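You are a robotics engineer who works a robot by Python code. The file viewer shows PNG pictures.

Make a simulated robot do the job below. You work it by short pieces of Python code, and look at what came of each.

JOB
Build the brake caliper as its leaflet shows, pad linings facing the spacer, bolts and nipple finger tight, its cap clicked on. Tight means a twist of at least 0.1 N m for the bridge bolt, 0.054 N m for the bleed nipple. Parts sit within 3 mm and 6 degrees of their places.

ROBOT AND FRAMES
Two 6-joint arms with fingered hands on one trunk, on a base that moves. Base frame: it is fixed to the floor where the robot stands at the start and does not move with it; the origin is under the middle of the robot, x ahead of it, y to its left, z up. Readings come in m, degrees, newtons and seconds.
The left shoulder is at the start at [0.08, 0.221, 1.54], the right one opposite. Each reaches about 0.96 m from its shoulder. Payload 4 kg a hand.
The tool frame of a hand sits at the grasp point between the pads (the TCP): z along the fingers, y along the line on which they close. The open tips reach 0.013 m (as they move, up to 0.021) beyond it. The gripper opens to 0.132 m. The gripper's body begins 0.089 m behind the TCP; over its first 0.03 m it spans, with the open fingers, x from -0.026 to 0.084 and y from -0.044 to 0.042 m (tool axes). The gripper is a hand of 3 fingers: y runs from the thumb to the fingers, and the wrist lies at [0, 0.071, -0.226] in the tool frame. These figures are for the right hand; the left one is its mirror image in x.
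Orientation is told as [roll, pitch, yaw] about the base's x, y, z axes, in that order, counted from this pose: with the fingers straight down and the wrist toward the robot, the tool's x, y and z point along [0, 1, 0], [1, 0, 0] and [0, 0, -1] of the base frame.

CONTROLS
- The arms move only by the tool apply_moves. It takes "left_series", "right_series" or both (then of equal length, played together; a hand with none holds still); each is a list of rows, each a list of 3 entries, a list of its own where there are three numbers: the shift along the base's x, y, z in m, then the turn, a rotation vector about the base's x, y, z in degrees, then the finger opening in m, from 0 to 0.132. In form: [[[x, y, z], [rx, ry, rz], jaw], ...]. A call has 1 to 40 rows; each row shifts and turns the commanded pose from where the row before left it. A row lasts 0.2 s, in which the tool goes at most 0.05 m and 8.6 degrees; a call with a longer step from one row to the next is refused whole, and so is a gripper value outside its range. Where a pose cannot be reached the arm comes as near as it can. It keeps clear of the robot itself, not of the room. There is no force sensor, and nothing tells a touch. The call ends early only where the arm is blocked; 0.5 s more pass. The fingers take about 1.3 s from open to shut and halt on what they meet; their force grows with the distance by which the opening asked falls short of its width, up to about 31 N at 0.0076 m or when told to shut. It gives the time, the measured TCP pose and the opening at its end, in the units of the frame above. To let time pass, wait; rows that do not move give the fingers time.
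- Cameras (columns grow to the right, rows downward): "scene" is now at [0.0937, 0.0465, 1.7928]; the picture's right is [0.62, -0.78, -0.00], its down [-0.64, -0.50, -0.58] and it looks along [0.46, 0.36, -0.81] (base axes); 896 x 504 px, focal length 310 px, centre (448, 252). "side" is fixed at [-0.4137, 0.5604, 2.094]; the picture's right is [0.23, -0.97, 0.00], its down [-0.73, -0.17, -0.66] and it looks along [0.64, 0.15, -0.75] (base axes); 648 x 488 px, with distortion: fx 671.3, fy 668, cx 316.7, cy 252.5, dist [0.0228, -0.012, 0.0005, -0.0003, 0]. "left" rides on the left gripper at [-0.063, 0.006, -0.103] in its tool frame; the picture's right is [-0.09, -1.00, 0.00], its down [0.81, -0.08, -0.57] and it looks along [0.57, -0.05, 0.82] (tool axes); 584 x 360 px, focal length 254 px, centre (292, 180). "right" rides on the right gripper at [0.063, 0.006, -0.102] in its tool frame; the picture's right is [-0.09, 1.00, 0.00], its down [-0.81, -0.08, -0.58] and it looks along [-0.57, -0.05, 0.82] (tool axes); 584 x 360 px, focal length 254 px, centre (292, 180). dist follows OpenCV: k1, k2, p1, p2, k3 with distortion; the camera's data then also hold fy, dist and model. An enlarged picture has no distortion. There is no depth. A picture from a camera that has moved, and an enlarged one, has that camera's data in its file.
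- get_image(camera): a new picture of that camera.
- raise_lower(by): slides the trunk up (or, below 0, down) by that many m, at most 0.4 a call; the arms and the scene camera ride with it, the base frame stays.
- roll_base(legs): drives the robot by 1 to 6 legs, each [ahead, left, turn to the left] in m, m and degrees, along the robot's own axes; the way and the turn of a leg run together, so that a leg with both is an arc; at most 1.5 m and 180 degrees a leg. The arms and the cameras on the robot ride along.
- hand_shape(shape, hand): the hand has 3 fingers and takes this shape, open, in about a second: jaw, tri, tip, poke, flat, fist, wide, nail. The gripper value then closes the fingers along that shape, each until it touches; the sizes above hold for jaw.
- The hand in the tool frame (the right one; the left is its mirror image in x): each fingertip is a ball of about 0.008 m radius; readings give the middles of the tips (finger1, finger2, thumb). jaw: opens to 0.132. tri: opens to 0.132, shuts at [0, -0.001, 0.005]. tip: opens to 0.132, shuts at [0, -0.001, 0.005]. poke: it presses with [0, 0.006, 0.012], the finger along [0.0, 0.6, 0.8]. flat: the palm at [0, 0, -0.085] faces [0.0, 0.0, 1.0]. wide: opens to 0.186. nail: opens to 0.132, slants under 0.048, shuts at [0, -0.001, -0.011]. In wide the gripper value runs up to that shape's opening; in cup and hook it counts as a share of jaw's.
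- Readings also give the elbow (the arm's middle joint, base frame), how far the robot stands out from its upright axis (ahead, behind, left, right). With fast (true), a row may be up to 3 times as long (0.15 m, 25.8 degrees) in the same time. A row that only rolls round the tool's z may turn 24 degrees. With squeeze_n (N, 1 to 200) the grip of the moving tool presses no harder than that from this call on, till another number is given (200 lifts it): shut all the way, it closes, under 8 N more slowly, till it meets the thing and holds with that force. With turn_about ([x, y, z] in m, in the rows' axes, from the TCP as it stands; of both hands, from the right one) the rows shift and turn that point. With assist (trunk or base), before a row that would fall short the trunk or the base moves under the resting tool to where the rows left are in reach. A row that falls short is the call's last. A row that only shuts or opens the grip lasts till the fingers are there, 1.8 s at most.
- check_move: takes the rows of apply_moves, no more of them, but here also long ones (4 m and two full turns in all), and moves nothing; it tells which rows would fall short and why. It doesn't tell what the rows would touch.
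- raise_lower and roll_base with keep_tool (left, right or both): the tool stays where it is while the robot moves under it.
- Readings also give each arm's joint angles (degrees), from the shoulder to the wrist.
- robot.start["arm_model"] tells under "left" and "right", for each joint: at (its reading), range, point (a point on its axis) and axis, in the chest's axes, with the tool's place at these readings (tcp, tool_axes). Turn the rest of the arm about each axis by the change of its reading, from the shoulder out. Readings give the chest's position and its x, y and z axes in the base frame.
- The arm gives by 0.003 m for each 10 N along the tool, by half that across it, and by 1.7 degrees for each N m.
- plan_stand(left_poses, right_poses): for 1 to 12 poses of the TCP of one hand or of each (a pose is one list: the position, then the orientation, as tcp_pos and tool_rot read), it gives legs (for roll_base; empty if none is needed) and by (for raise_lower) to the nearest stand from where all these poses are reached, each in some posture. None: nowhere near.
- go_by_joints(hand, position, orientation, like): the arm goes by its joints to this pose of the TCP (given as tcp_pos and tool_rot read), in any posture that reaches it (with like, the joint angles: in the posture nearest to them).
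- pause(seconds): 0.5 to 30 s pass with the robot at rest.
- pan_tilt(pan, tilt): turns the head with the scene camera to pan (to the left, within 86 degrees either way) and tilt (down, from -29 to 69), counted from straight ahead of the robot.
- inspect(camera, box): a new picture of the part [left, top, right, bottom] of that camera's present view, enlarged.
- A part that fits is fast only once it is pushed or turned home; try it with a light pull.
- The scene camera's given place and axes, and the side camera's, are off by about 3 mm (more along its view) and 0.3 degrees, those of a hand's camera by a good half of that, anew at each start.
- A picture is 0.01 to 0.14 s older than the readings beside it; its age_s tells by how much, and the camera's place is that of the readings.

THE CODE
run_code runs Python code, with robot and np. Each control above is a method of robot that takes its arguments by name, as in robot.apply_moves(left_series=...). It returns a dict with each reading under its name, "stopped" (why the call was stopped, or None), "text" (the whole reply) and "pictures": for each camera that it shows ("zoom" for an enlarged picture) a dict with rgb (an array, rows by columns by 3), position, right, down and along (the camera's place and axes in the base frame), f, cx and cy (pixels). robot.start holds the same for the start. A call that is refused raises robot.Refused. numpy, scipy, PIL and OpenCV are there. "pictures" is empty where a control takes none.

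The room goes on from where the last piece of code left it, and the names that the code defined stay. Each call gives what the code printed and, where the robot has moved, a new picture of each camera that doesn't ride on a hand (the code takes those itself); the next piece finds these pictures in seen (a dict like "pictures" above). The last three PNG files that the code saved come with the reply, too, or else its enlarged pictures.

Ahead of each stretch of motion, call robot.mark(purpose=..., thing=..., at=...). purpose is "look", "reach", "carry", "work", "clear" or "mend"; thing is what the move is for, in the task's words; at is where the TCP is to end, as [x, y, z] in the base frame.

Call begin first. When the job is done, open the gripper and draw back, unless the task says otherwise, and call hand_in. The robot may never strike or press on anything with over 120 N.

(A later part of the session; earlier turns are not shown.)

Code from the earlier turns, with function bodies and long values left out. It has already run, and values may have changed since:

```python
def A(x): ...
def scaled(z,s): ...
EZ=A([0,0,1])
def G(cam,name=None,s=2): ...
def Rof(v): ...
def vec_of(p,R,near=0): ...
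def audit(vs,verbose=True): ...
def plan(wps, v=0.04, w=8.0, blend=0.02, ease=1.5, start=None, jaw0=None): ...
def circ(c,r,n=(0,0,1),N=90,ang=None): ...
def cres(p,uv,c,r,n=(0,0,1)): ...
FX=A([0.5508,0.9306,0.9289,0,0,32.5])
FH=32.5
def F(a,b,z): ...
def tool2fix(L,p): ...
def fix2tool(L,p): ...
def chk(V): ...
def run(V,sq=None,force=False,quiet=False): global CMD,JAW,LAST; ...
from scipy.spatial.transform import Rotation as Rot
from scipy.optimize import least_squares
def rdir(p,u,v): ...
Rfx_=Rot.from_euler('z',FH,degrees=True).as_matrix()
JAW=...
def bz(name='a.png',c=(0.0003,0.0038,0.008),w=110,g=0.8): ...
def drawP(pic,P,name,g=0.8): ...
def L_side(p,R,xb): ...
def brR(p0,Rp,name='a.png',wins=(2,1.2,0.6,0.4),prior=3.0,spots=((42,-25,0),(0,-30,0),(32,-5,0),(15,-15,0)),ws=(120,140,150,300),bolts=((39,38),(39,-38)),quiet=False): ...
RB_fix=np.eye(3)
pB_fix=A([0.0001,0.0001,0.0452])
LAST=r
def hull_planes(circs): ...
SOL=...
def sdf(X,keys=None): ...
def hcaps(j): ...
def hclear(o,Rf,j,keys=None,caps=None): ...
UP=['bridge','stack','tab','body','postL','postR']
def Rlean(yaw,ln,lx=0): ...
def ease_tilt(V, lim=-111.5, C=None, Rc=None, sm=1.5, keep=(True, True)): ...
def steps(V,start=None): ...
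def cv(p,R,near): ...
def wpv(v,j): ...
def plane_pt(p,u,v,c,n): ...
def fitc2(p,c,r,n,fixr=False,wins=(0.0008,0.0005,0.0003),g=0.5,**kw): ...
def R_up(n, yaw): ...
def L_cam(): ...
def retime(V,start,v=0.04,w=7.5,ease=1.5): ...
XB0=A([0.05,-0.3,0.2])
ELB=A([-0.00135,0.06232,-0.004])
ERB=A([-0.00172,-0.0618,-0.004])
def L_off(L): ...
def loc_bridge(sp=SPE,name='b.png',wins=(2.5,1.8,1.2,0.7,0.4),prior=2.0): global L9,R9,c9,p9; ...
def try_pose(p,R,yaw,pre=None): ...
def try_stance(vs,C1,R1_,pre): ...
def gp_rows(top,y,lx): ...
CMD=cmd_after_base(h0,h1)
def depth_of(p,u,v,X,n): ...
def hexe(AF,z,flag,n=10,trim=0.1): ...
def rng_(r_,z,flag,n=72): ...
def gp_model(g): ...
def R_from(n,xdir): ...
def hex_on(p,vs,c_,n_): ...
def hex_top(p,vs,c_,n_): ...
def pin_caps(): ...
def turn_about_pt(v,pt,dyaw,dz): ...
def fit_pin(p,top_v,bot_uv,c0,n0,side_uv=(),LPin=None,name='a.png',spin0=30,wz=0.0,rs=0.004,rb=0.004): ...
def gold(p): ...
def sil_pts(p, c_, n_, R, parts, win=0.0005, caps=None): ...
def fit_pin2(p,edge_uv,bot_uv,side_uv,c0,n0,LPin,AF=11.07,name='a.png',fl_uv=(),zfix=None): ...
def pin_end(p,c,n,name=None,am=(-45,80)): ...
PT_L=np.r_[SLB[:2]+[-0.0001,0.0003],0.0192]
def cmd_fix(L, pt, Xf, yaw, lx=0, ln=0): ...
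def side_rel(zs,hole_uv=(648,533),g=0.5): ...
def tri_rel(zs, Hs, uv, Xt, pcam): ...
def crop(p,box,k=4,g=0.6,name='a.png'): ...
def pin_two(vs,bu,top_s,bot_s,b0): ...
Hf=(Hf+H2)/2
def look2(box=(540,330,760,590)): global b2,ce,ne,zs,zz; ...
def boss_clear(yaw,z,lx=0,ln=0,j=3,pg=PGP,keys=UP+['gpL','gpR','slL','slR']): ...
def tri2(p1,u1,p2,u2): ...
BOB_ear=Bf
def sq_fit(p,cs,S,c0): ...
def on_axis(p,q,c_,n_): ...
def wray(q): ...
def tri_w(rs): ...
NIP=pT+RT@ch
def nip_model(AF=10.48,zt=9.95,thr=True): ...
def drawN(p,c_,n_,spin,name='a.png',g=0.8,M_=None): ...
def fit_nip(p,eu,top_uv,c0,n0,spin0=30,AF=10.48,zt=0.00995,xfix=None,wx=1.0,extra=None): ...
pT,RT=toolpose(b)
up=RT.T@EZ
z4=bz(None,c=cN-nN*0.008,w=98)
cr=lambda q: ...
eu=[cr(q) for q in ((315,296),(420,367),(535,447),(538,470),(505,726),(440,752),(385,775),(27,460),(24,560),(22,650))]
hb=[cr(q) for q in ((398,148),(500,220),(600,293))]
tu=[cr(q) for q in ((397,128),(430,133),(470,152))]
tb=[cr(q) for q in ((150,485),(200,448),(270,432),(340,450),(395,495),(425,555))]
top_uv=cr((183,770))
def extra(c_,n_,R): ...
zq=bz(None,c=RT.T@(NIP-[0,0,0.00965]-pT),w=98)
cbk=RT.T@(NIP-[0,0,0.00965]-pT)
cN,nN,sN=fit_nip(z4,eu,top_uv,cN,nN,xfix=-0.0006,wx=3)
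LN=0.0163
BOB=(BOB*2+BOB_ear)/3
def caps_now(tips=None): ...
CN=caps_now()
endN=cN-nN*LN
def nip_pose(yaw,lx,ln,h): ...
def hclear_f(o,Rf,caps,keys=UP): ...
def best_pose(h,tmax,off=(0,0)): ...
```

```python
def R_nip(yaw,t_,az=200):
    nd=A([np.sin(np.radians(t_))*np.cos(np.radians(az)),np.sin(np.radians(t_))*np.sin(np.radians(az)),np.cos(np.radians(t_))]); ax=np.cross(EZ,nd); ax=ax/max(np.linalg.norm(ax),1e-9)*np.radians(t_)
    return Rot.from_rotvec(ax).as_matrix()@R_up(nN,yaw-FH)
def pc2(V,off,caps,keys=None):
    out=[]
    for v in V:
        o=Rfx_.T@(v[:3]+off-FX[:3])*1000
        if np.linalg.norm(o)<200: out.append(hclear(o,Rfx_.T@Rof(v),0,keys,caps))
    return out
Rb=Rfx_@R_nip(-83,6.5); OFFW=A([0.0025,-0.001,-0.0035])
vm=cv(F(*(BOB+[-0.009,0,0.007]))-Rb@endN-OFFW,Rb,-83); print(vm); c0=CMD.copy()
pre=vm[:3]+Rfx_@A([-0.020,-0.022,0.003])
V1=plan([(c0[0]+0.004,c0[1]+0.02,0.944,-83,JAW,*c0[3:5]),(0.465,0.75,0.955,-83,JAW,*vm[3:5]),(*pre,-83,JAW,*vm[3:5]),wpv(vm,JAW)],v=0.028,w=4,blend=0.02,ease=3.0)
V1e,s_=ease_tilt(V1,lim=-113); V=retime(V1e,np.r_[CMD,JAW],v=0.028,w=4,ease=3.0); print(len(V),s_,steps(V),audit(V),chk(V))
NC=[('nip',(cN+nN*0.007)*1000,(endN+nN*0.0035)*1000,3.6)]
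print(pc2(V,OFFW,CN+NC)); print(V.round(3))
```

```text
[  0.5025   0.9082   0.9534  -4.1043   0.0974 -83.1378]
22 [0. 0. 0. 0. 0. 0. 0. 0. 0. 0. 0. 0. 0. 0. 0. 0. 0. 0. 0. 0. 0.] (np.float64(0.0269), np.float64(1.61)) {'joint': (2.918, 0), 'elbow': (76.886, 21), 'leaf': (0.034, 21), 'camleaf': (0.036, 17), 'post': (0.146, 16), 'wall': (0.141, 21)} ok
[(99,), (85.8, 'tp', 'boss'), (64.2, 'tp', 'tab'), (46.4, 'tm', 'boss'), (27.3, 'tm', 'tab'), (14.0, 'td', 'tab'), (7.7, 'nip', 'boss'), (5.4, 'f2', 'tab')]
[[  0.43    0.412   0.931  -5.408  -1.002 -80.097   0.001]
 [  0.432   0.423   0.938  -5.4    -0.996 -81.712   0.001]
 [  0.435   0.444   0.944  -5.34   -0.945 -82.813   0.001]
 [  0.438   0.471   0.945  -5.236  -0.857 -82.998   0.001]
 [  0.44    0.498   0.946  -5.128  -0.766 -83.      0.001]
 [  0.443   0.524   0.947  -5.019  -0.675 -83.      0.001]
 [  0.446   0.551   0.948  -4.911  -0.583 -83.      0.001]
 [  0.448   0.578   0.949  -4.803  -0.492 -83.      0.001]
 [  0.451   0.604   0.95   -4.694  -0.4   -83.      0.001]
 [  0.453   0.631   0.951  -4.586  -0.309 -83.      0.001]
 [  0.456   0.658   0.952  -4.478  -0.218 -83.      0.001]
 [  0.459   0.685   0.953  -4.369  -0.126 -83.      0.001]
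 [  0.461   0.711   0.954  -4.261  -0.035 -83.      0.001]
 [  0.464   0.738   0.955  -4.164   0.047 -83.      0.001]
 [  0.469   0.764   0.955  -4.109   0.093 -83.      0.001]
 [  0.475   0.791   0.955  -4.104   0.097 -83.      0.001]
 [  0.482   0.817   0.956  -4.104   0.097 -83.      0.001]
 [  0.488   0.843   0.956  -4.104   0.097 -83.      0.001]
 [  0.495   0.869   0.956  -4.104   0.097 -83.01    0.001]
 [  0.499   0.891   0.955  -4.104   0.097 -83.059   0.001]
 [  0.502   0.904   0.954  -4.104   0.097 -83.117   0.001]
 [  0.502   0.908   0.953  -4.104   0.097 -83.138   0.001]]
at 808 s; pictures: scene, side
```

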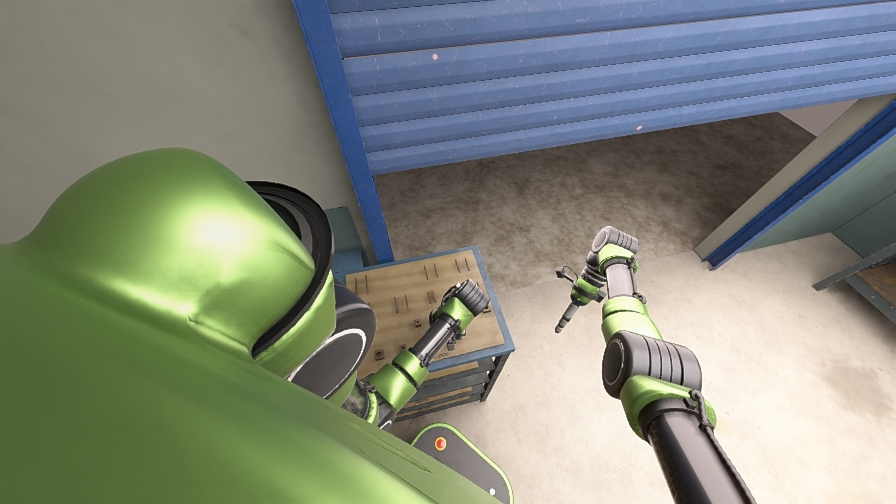

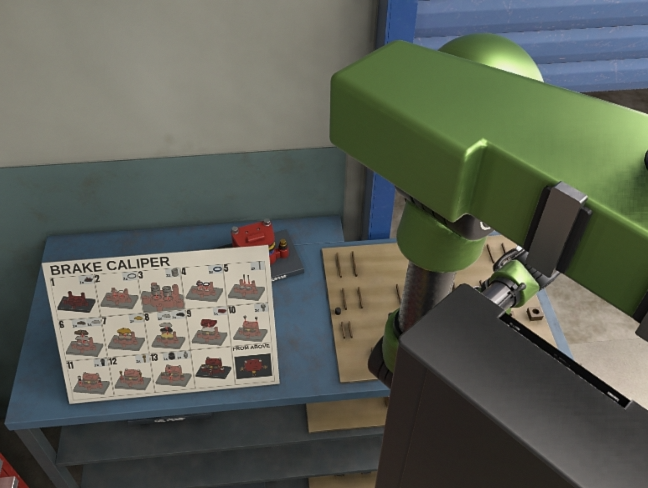

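```python
vm=cv(F(*(BOB+[-0.011,0,0.007]))-Rb@endN-OFFW,Rb,-83); pre=vm[:3]+Rfx_@A([-0.016,-0.026,0.003])
V1=plan([(c0[0]+0.005,c0[1]+0.02,0.944,-83,JAW,*c0[3:5]),(0.48,0.75,0.955,-83,JAW,*vm[3:5]),(*pre,-83,JAW,*vm[3:5]),wpv(vm,JAW)],v=0.028,w=4,blend=0.02,ease=3.0)
V=retime(V1,np.r_[CMD,JAW],v=0.028,w=4,ease=3.0); pc=pc2(V,OFFW,CN+NC); print(len(V),steps(V),audit(V),chk(V),pc)
if min(p_[0] for p_ in pc)>6:
    r=run(V,sq=4); print(LAST['left_fingertips']); z4=bz('a.png',c=cN-nN*0.008,w=150,g=0.8); G('left','b.png')
```

```text
22 (np.float64(0.0268), np.float64(1.6)) {'joint': (2.922, 0), 'elbow': (77.327, 21), 'leaf': (0.034, 21), 'camleaf': (0.042, 17), 'post': (0.136, 15), 'wall': (0.143, 21)} ok [(99,), (82.0, 'tp', 'bridge'), (60.9, 'tp', 'tab'), (43.2, 'tp', 'tab'), (24.9, 'tm', 'tab'), (12.9, 'td', 'tab'), (8.1, 'nip', 'boss'), (7.0, 'nip', 'boss')]
t 813.1 stop None | tcp [0.5027 0.9077 0.9491] tilt [-4.23 -0.03] yaw -82.82 | meas-cmd mm [ 1.9  0.6 -4.3] [-0.13 -0.13  0.32] | open 0.0055 trunk 1.5793
[[-0.012, 0.0101, 0.0035], [0.0112, 0.0089, 0.0042], [0.0001, -0.0088, 0.0028]]
at 813 s; pictures: scene, side, a.png, b.png
```

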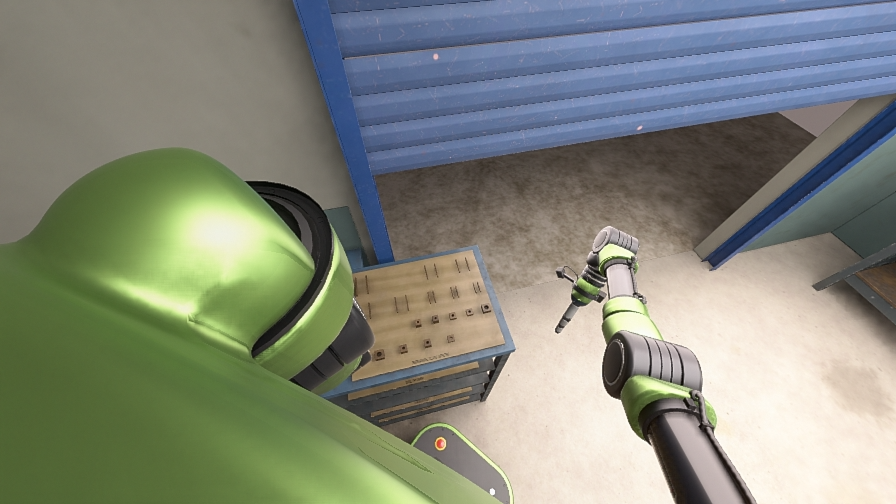

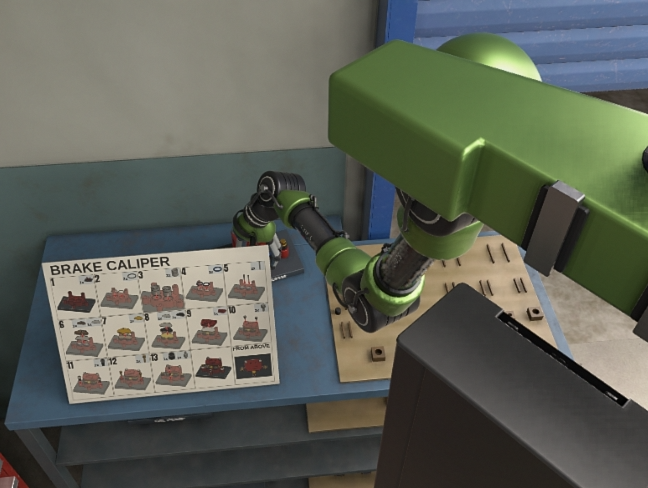

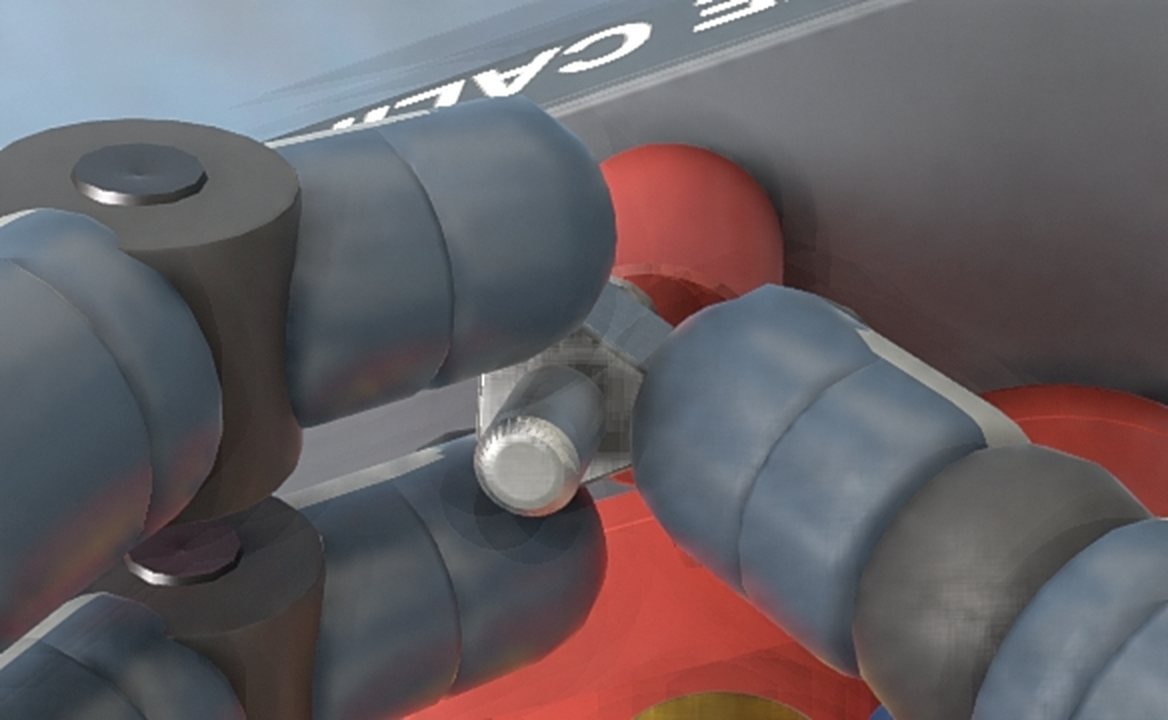

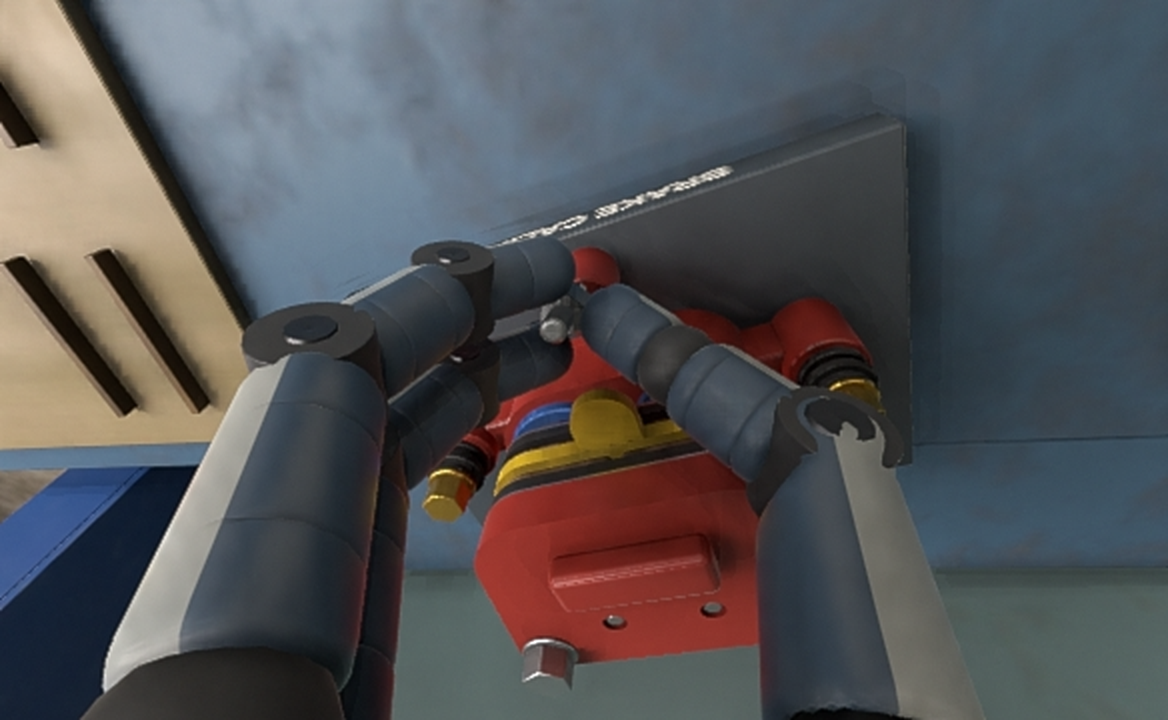

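```python
z4o=z4; z4=bz(None,c=cN-nN*0.008,w=98); crop(z4,(420,150,820,620),k=2,g=0.8,name='a.png')
SPN=dict(spots=((30,-20,0),(30,15,0),(-15,-15,0),(10,0,0)),ws=(130,130,150,330))
loc_bridge(sp=SPN,wins=(4,3,2,1.2,0.7,0.4))
```

```text
part at [ 50.41 -14.37 -27.03] a [ 0.8703 -0.4766 -0.1239] up [-0.0521  0.1611 -0.9856] n 229 inl 119 med 0.105 g [18.8  24.15  1.88  9.97  4.45  3.53 12.  ]
tool [ -53.97    9.25   23.5    -6.65    7.14 -119.12] dfix [-0.35 -1.41 -0.87]
at 813 s; pictures: a.png, b.png
```

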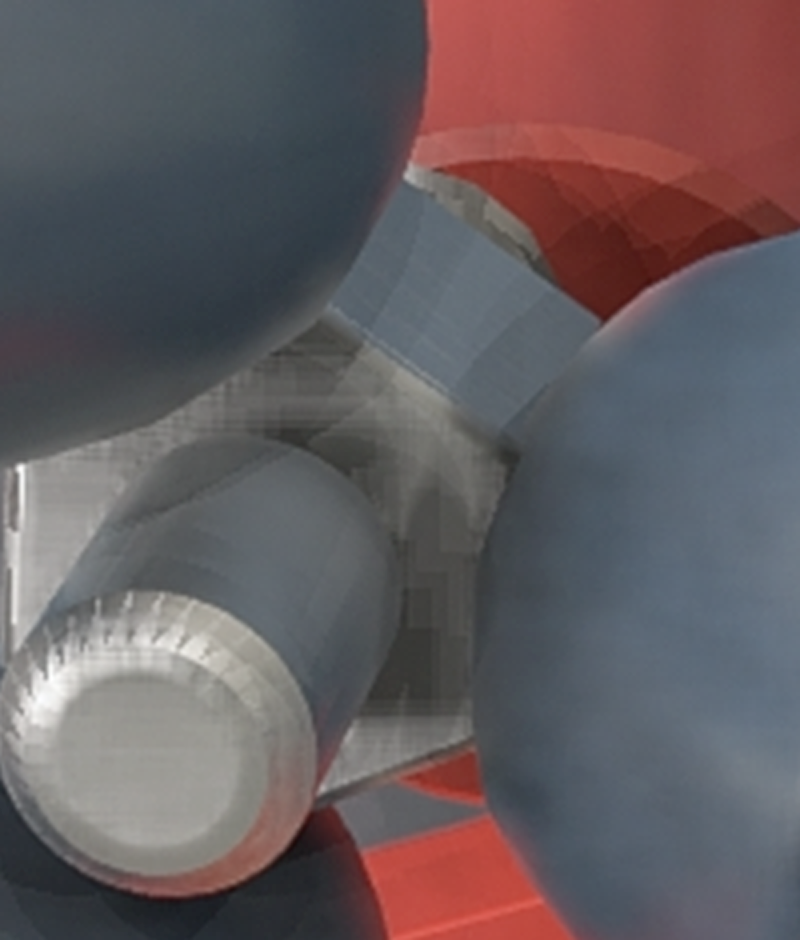

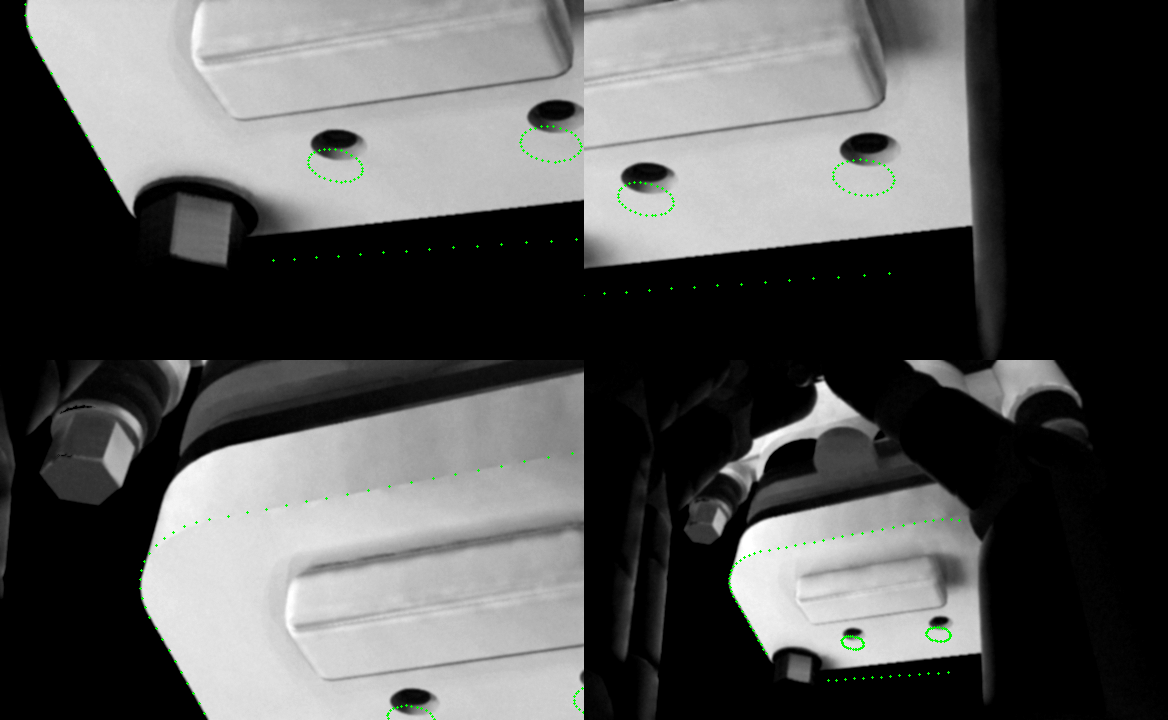

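```python
Lc=L_cam(); print(vec_of(Lc['p']*1000,Lc['R'],-115).round(2))
bfull=scaled(G('left'),2); print(bfull['position'],bfull['rgb'].shape)
zw=bz(None,c=fix2tool(Lc,A([-0.02,0,0.025])),w=330)
def feat_pts():
    P=[circ(BOB,0.0089,EZ,40),circ(BOB,0.00436,EZ,20),circ(A([-0.0241,0,0.022]),0.0089,EZ,40),circ(A([-0.0241,0,0.017]),0.0089,EZ,40),circ(np.r_[Hf[:2],0.019],0.0064,EZ,24),circ(np.r_[PT_L[:2],0.019],0.0064,EZ,24),circ(ELB,0.0125,EZ,40),circ(ERB,0.0125,EZ,40)]
    return np.vstack(P)
drawP(zw,np.array([fix2tool(Lc,X) for X in feat_pts()]),'a.png',0.7)
```

```text
[ -53.05    5.62   18.98   -3.61    2.38 -115.33]
[0.4412 0.9008 1.0517] (720, 1168, 3)
at 813 s; pictures: a.png
```

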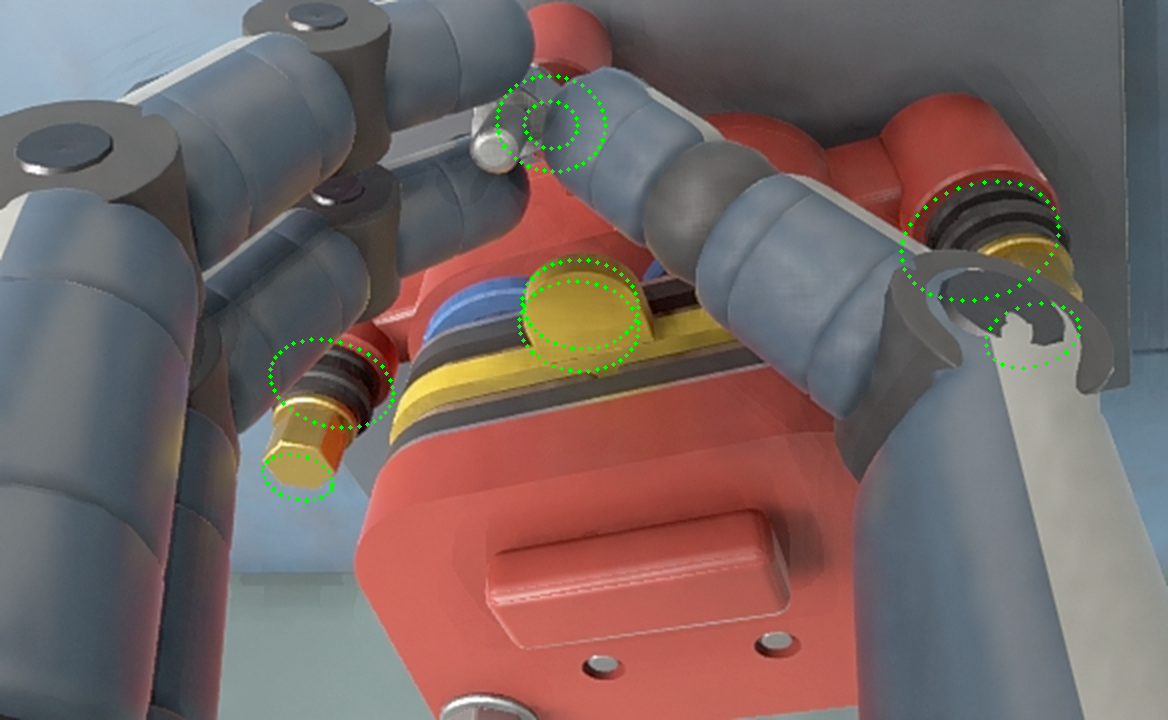

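```python
def pnp_L(L0_,obs,rings=(),rp=0.7):
    def mk(x):
        L=dict(L0_); dR=Rot.from_rotvec(x[3:]).as_matrix(); L['R']=dR@L0_['R']; L['p']=L0_['p']+x[:3]; L['cmd']=CMD.copy(); return L
    def res(x):
        L=mk(x); out=[]; n_=L['R'].T@EZ
        for p,uv,X,w in obs:
            Xt=fix2tool(L,X); o=A(p['position']); d=rdir(p,*uv); d=d/np.linalg.norm(d); out+=list(np.cross(Xt-o,d)*1e3*w)
        for p,uv,X,r_,w in rings: out+=list(cres(p,A(uv,) if False else np.asarray(uv,float),fix2tool(L,X),r_,n_)*1e3*w)
        return np.r_[out,np.degrees(x[3:])*0.15/rp]
    s=least_squares(res,np.zeros(6),x_scale=[1e-3]*3+[0.01]*3,loss='soft_l1',f_scale=0.15); L=mk(s.x); print('tool',vec_of(L['p']*1000,L['R'],CMD[5]-FH).round(2),'res',np.abs(s.fun).round(2)); return L
hR=pB_fix+RB_fix@A([0.029,-0.014,0]); hL=pB_fix+RB_fix@A([0.029,0.014,0])
rimB=[cr(q) for q in ((430,166),(520,158),(600,166),(680,192),(750,232))]
L1=pnp_L(Lc,[(zw,(603,667),hR,1),(zw,(778,645),hL,1),(zw,(299,465),np.r_[Hf[:2],0.0190],0.6)],[(z4,rimB,BOB,0.0089,0.6)])
p9,R9=brR(fix2tool(L1,pB_fix),L1['R'].T@RB_fix,name='b.png',wins=(0.9,0.6,0.4),prior=1.0,**SPN); c9=CMD.copy(); L9=L_side(p9,R9,XB0); print(vec_of(L9['p']*1000,L9['R'],CMD[5]-FH).round(2))
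drawP(zw,np.array([fix2tool(L9,X) for X in feat_pts()]),'a.png',0.7)
```

```text
tool [ -51.35    4.7    19.64   -3.28    2.   -115.64] res [0.02 0.06 0.02 0.13 0.03 0.22 0.07 0.38 0.2  0.02 0.03 0.04 0.08 0.1  0.07 0.08 0.06]
part at [ 47.58 -16.22 -27.41] a [ 0.8998 -0.4343 -0.0412] up [-0.011   0.0719 -0.9974] n 299 inl 237 med 0.044 g [18.8  24.15  1.88  9.97  4.45  3.53 12.  ]
[ -50.88    4.64   19.55   -3.44    2.36 -115.83]
at 813 s; pictures: b.png, a.png
```

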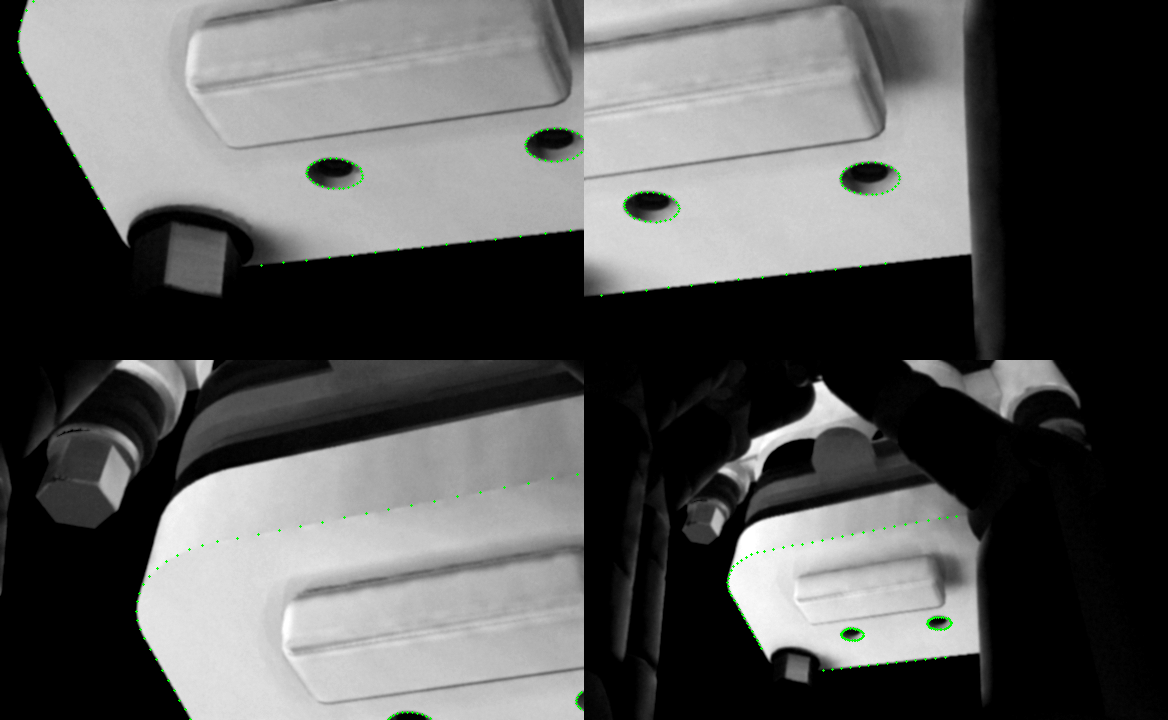

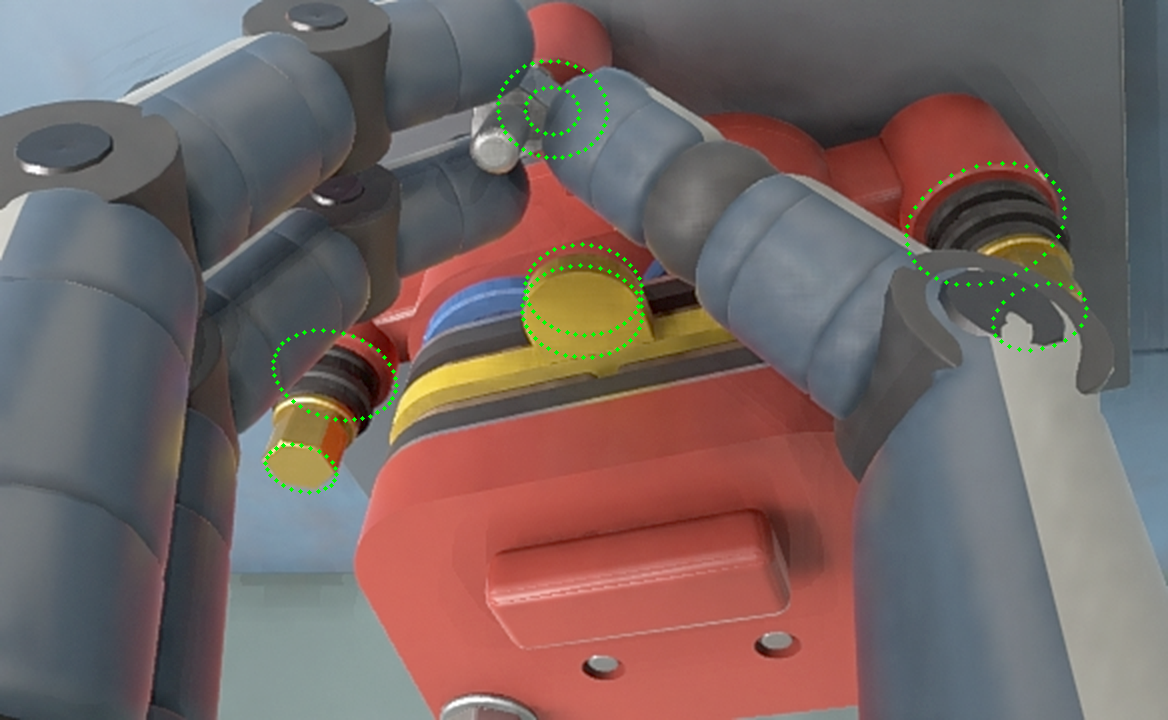

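```python
eu=[cr(q) for q in ((335,315),(420,381),(500,444),(335,795),(400,770),(468,743),(9,480),(7,560),(6,630))]
hb=[cr(q) for q in ((408,182),(500,249),(598,321))]; tu=[cr(q) for q in ((412,166),(445,172),(485,193))]; top_uv=cr((153,764))
for xf in (None,-0.0008,-0.0003,0.0003):
    c_,n_,s_=fit_nip(z4,eu,top_uv,cN,nN,xfix=xf,wx=3); print('   hex bottom res',np.round(extra(c_,n_,R_from(n_,[np.cos(np.radians(s_)),np.sin(np.radians(s_)),0])),2),'thread r',[round(np.linalg.norm(plane_pt(z4,*q,c_-n_*0.0155,n_)-(c_-n_*0.0155))*1000,2) for q in tu],'end',((c_-n_*LN)*1000).round(2))
print(LAST['left_fingertips'])
zt=bz(None,c=fix2tool(L9,A([-0.026,0,0.021])),w=110); crop(zt,(330,130,870,600),k=2,g=0.7,name='b.png')
drawN(z4,c_,n_,s_,M_=np.vstack([nip_model(),rng_(3.5,-15.5,0,50)]))
```

```text
hex top [-1.74  5.38  2.79] deg [-6.1  10.21] rms 0.043 spin 29.0
   hex bottom res [-0.15 -0.15 -0.04] thread r [np.float64(3.05), np.float64(3.12), np.float64(3.16)] end [-0.01  2.48 18.74]
hex top [-0.8   5.41  4.28] deg [-6.18 10.13] rms 0.089 spin 28.5
   hex bottom res [0.07 0.06 0.12] thread r [np.float64(3.27), np.float64(3.35), np.float64(3.4)] end [ 0.95  2.53 20.23]
hex top [-0.3   5.43  5.04] deg [-6.33 10.03] rms 0.132 spin 28.1
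   hex bottom res [0.23 0.2  0.23] thread r [np.float64(3.43), np.float64(3.52), np.float64(3.57)] end [ 1.5   2.58 20.98]
hex top [0.29 5.47 5.94] deg [-6.52  9.9 ] rms 0.187 spin 27.9
   hex bottom res [0.41 0.37 0.35] thread r [np.float64(3.63), np.float64(3.73), np.float64(3.79)] end [ 2.15  2.65 21.89]
[[-0.012, 0.0101, 0.0035], [0.0112, 0.0089, 0.0042], [0.0001, -0.0088, 0.0028]]
at 813 s; pictures: b.png, a.png
```

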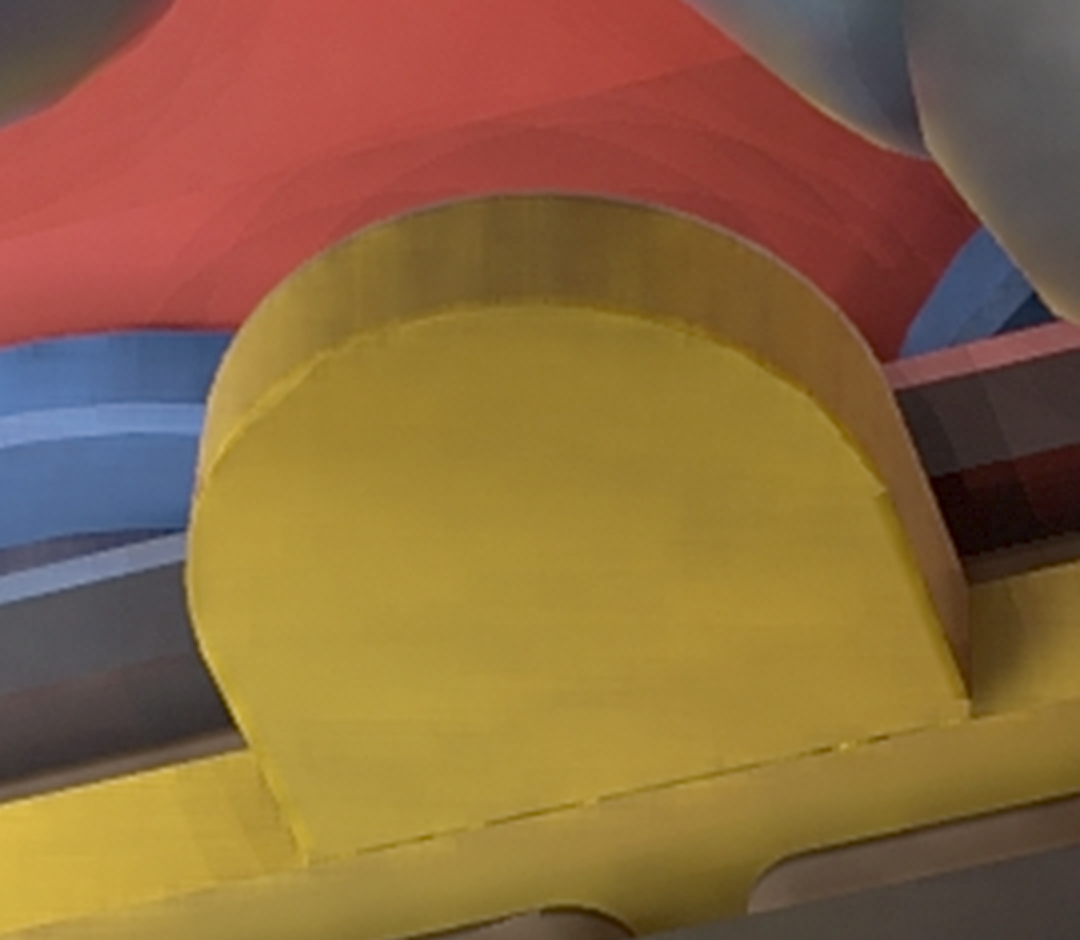

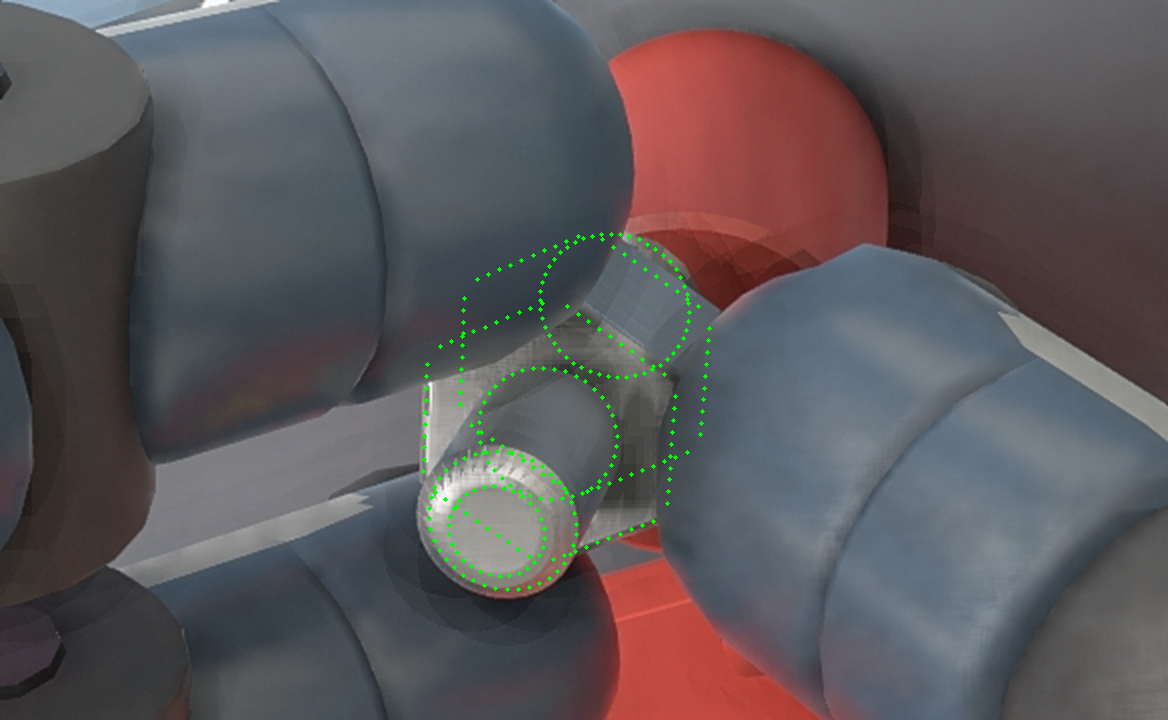

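```python
ne=L9['R'].T@EZ; c2=lambda q:(330+q[0]/2,130+q[1]/2)
tt=np.array([c2(q) for q in ((213,475),(320,357),(430,315),(540,302),(690,325),(810,390),(880,487),(190,580))]); tb_=np.array([c2(q) for q in ((235,335),(330,250),(440,203),(540,191),(660,208),(780,262),(860,345))])
for ztop in (0.021,0.022,0.023,0.024):
    s=least_squares(lambda x:np.r_[cres(zt,tt,fix2tool(L9,[x[0],x[1],ztop]),x[2],ne),cres(zt,tb_,fix2tool(L9,[x[0],x[1],ztop-x[3]]),x[2],ne)]*1e3,[-0.024,0,0.009,0.004],x_scale=1e-3); print(ztop,(s.x*1000).round(2),np.abs(s.fun).max().round(2))
```

```text
0.021 [-22.13  -0.4    8.97   4.36] 0.12
0.022 [-22.95  -0.08   8.88   4.31] 0.12
0.023 [-23.77   0.25   8.79   4.27] 0.12
0.024 [-24.59   0.58   8.7    4.23] 0.12
at 813 s; pictures: none, as the robot has not moved
```

```python
SOL['tab']=(hull_planes([(-23.0,0,8.9),(-12,0,8.9)]),17.7,22)
cN,nN,sN=fit_nip(z4,eu,top_uv,cN,nN,xfix=-0.0005,wx=3); endN=cN-nN*LN; CN=caps_now()
print('end in fixture',((tool2fix(L9,endN)-BOB)*1000).round(2),'tilt',np.degrees((L9['R']@nN)[:2]).round(1))
for h,tm in ((0.8,3),(0.8,5),(0.8,7),(-2,3),(-4,1)): print(h,tm,best_pose(h,tm,(-0.3,0))[:2])
```

```text
hex top [-0.5   5.42  4.73] deg [-6.27 10.07] rms 0.114 spin 28.2
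end in fixture [-8.09  0.02  5.3 ] tilt [-7.7 -2.9]
0.8 3 [(np.float64(-0.31), np.float64(-80.5), np.float64(220.0), ('f2', 'tab')), (np.float64(-0.4), np.float64(-82.0), np.float64(200.0), ('tp', 'bridge'))]
0.8 5 [(np.float64(0.28), np.float64(-82.0), np.float64(200.0), ('f2', 'tab')), (np.float64(0.24), np.float64(-80.5), np.float64(220.0), ('f2', 'tab'))]
0.8 7 [(np.float64(0.77), np.float64(-80.5), np.float64(220.0), ('f2', 'tab')), (np.float64(0.69), np.float64(-82.0), np.float64(200.0), ('f2', 'tab'))]
-2 3 [(np.float64(0.76), np.float64(-80.5), np.float64(180.0), ('f2', 'tab')), (np.float64(0.74), np.float64(-79.0), np.float64(220.0), ('tp', 'bridge'))]
-4 1 [(np.float64(1.08), np.float64(-77.5), np.float64(260.0), ('f2', 'tab')), (np.float64(1.07), np.float64(-77.5), np.float64(240.0), ('f2', 'tab'))]
at 813 s; pictures: none, as the robot has not moved
```

```python
def cmd_pose(L,Rf,pt,Xf):
    o=A(Xf)-Rf@pt
    return vec_of(L['cmd'][:3]+Rfx_@(o-L['p']),Rfx_@Rf@L['R'].T@Rfx_.T@Rof(L['cmd']),L['cmd'][5])
def slerpR(R0_,R1_,f): return Rot.from_rotvec(Rot.from_matrix(R1_@R0_.T).as_rotvec()*f).as_matrix()@R0_
Rt=R_nip(-81,7,215)
V=np.array([np.r_[cmd_pose(L9,slerpR(L9['R'],Rt,f),endN,BOB+A([a_,0,h_])/1000),JAW] for f,a_,h_ in ((0.3,-6.9,4.2),(0.7,-4.4,2.7),(1,-2.1,1.7),(1,-0.9,1.3))])
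print(V.round(4),chk(V),audit(V),pc2(V,L_off(L9),CN,UP))
```

```text
[[  0.502    0.9077   0.9524  -4.2074   0.6473 -82.4366   0.001 ]
 [  0.5043   0.9091   0.9509  -4.3552   1.3786 -81.5015   0.001 ]
 [  0.5064   0.9104   0.9499  -4.4738   1.9254 -80.8      0.001 ]
 [  0.5074   0.911    0.9495  -4.4738   1.9254 -80.8      0.001 ]] ok {'joint': (30.643, 0), 'elbow': (73.46, 3), 'leaf': (0.035, 0), 'camleaf': (0.065, 0), 'post': (0.161, 3), 'wall': (0.126, 3)} [(4.9, 'f2', 'tab'), (2.9, 'f2', 'tab'), (1.4, 'f2', 'tab'), (0.8, 'f2', 'tab')]
at 813 s; pictures: scene, side
```

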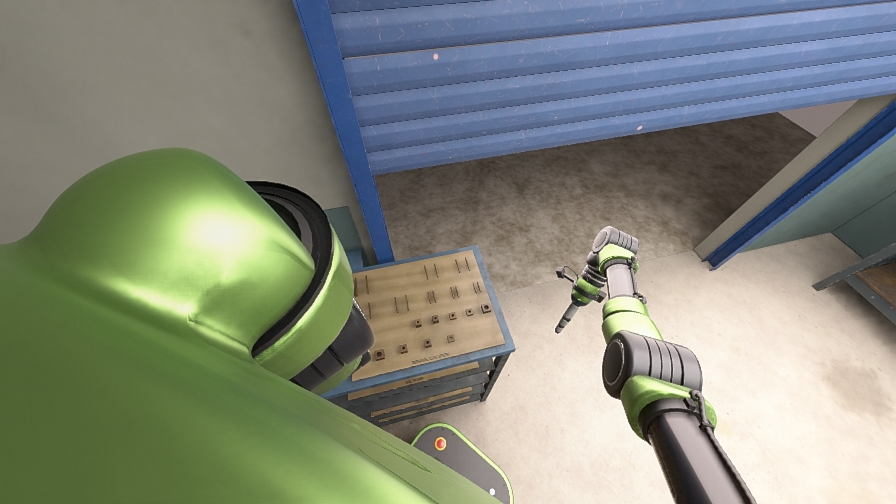

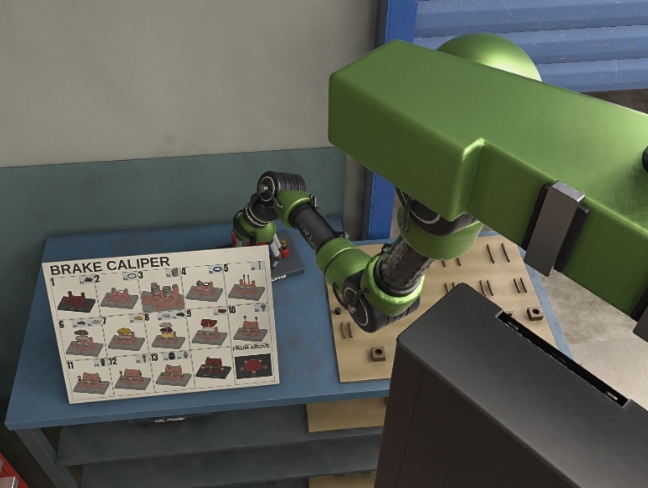

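```python
def L_pred(L):
    Ln=dict(L); Ln['p']=L['p']+Rfx_.T@(CMD[:3]-L['cmd'][:3]); Ln['R']=Rfx_.T@Rof(CMD)@Rof(L['cmd']).T@Rfx_@L['R']; Ln['cmd']=CMD.copy(); return Ln
def locN(name=None,wins=(1.5,1.0,0.6,0.4),sp=None,L=None):
    global p9,R9,c9,L9
    Lp=L_pred(L9) if L is None else L
    p9,R9=brR(fix2tool(Lp,pB_fix),Lp['R'].T@RB_fix,name=name,wins=wins,prior=2.0,**(SPN if sp is None else sp)); c9=CMD.copy(); L9=L_side(p9,R9,XB0)
    print('tool',vec_of(L9['p']*1000,L9['R'],CMD[5]-FH).round(2),'vs pred',((L9['p']-Lp['p'])*1000).round(2)); return L9
r=run(V,sq=4,force=True); print(LAST['left_fingertips']); locN('b.png')
print('end in fixture',((tool2fix(L9,endN)-BOB)*1000).round(2))
z4=bz(None,c=cN-nN*0.008,w=98); crop(z4,(400,100,820,620),k=2,g=0.7,name='a.png')
```

```text
t 814.3 stop None | tcp [0.5094 0.9091 0.9454] tilt [-4.55  1.78] yaw -80.69 | meas-cmd mm [ 2.  -1.9 -4.1] [-0.08 -0.14  0.11] | open 0.0054 trunk 1.5793
[[-0.0124, 0.0089, 0.0038], [0.0112, 0.0089, 0.0042], [0.0001, -0.0088, 0.0028]]
part at [ 40.58 -11.85 -32.  ] a [ 0.9134 -0.4009 -0.0706] up [-0.0457  0.0713 -0.9964] n 289 inl 220 med 0.05 g [18.8  24.15  1.88  9.97  4.45  3.53 12.  ]
tool [ -43.97    4.19   16.01   -2.68    4.05 -113.79] vs pred [-0.79 -0.19  0.44]
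end in fixture [-1.68 -0.16  1.73]
at 814 s; pictures: scene, side, b.png, a.png
```

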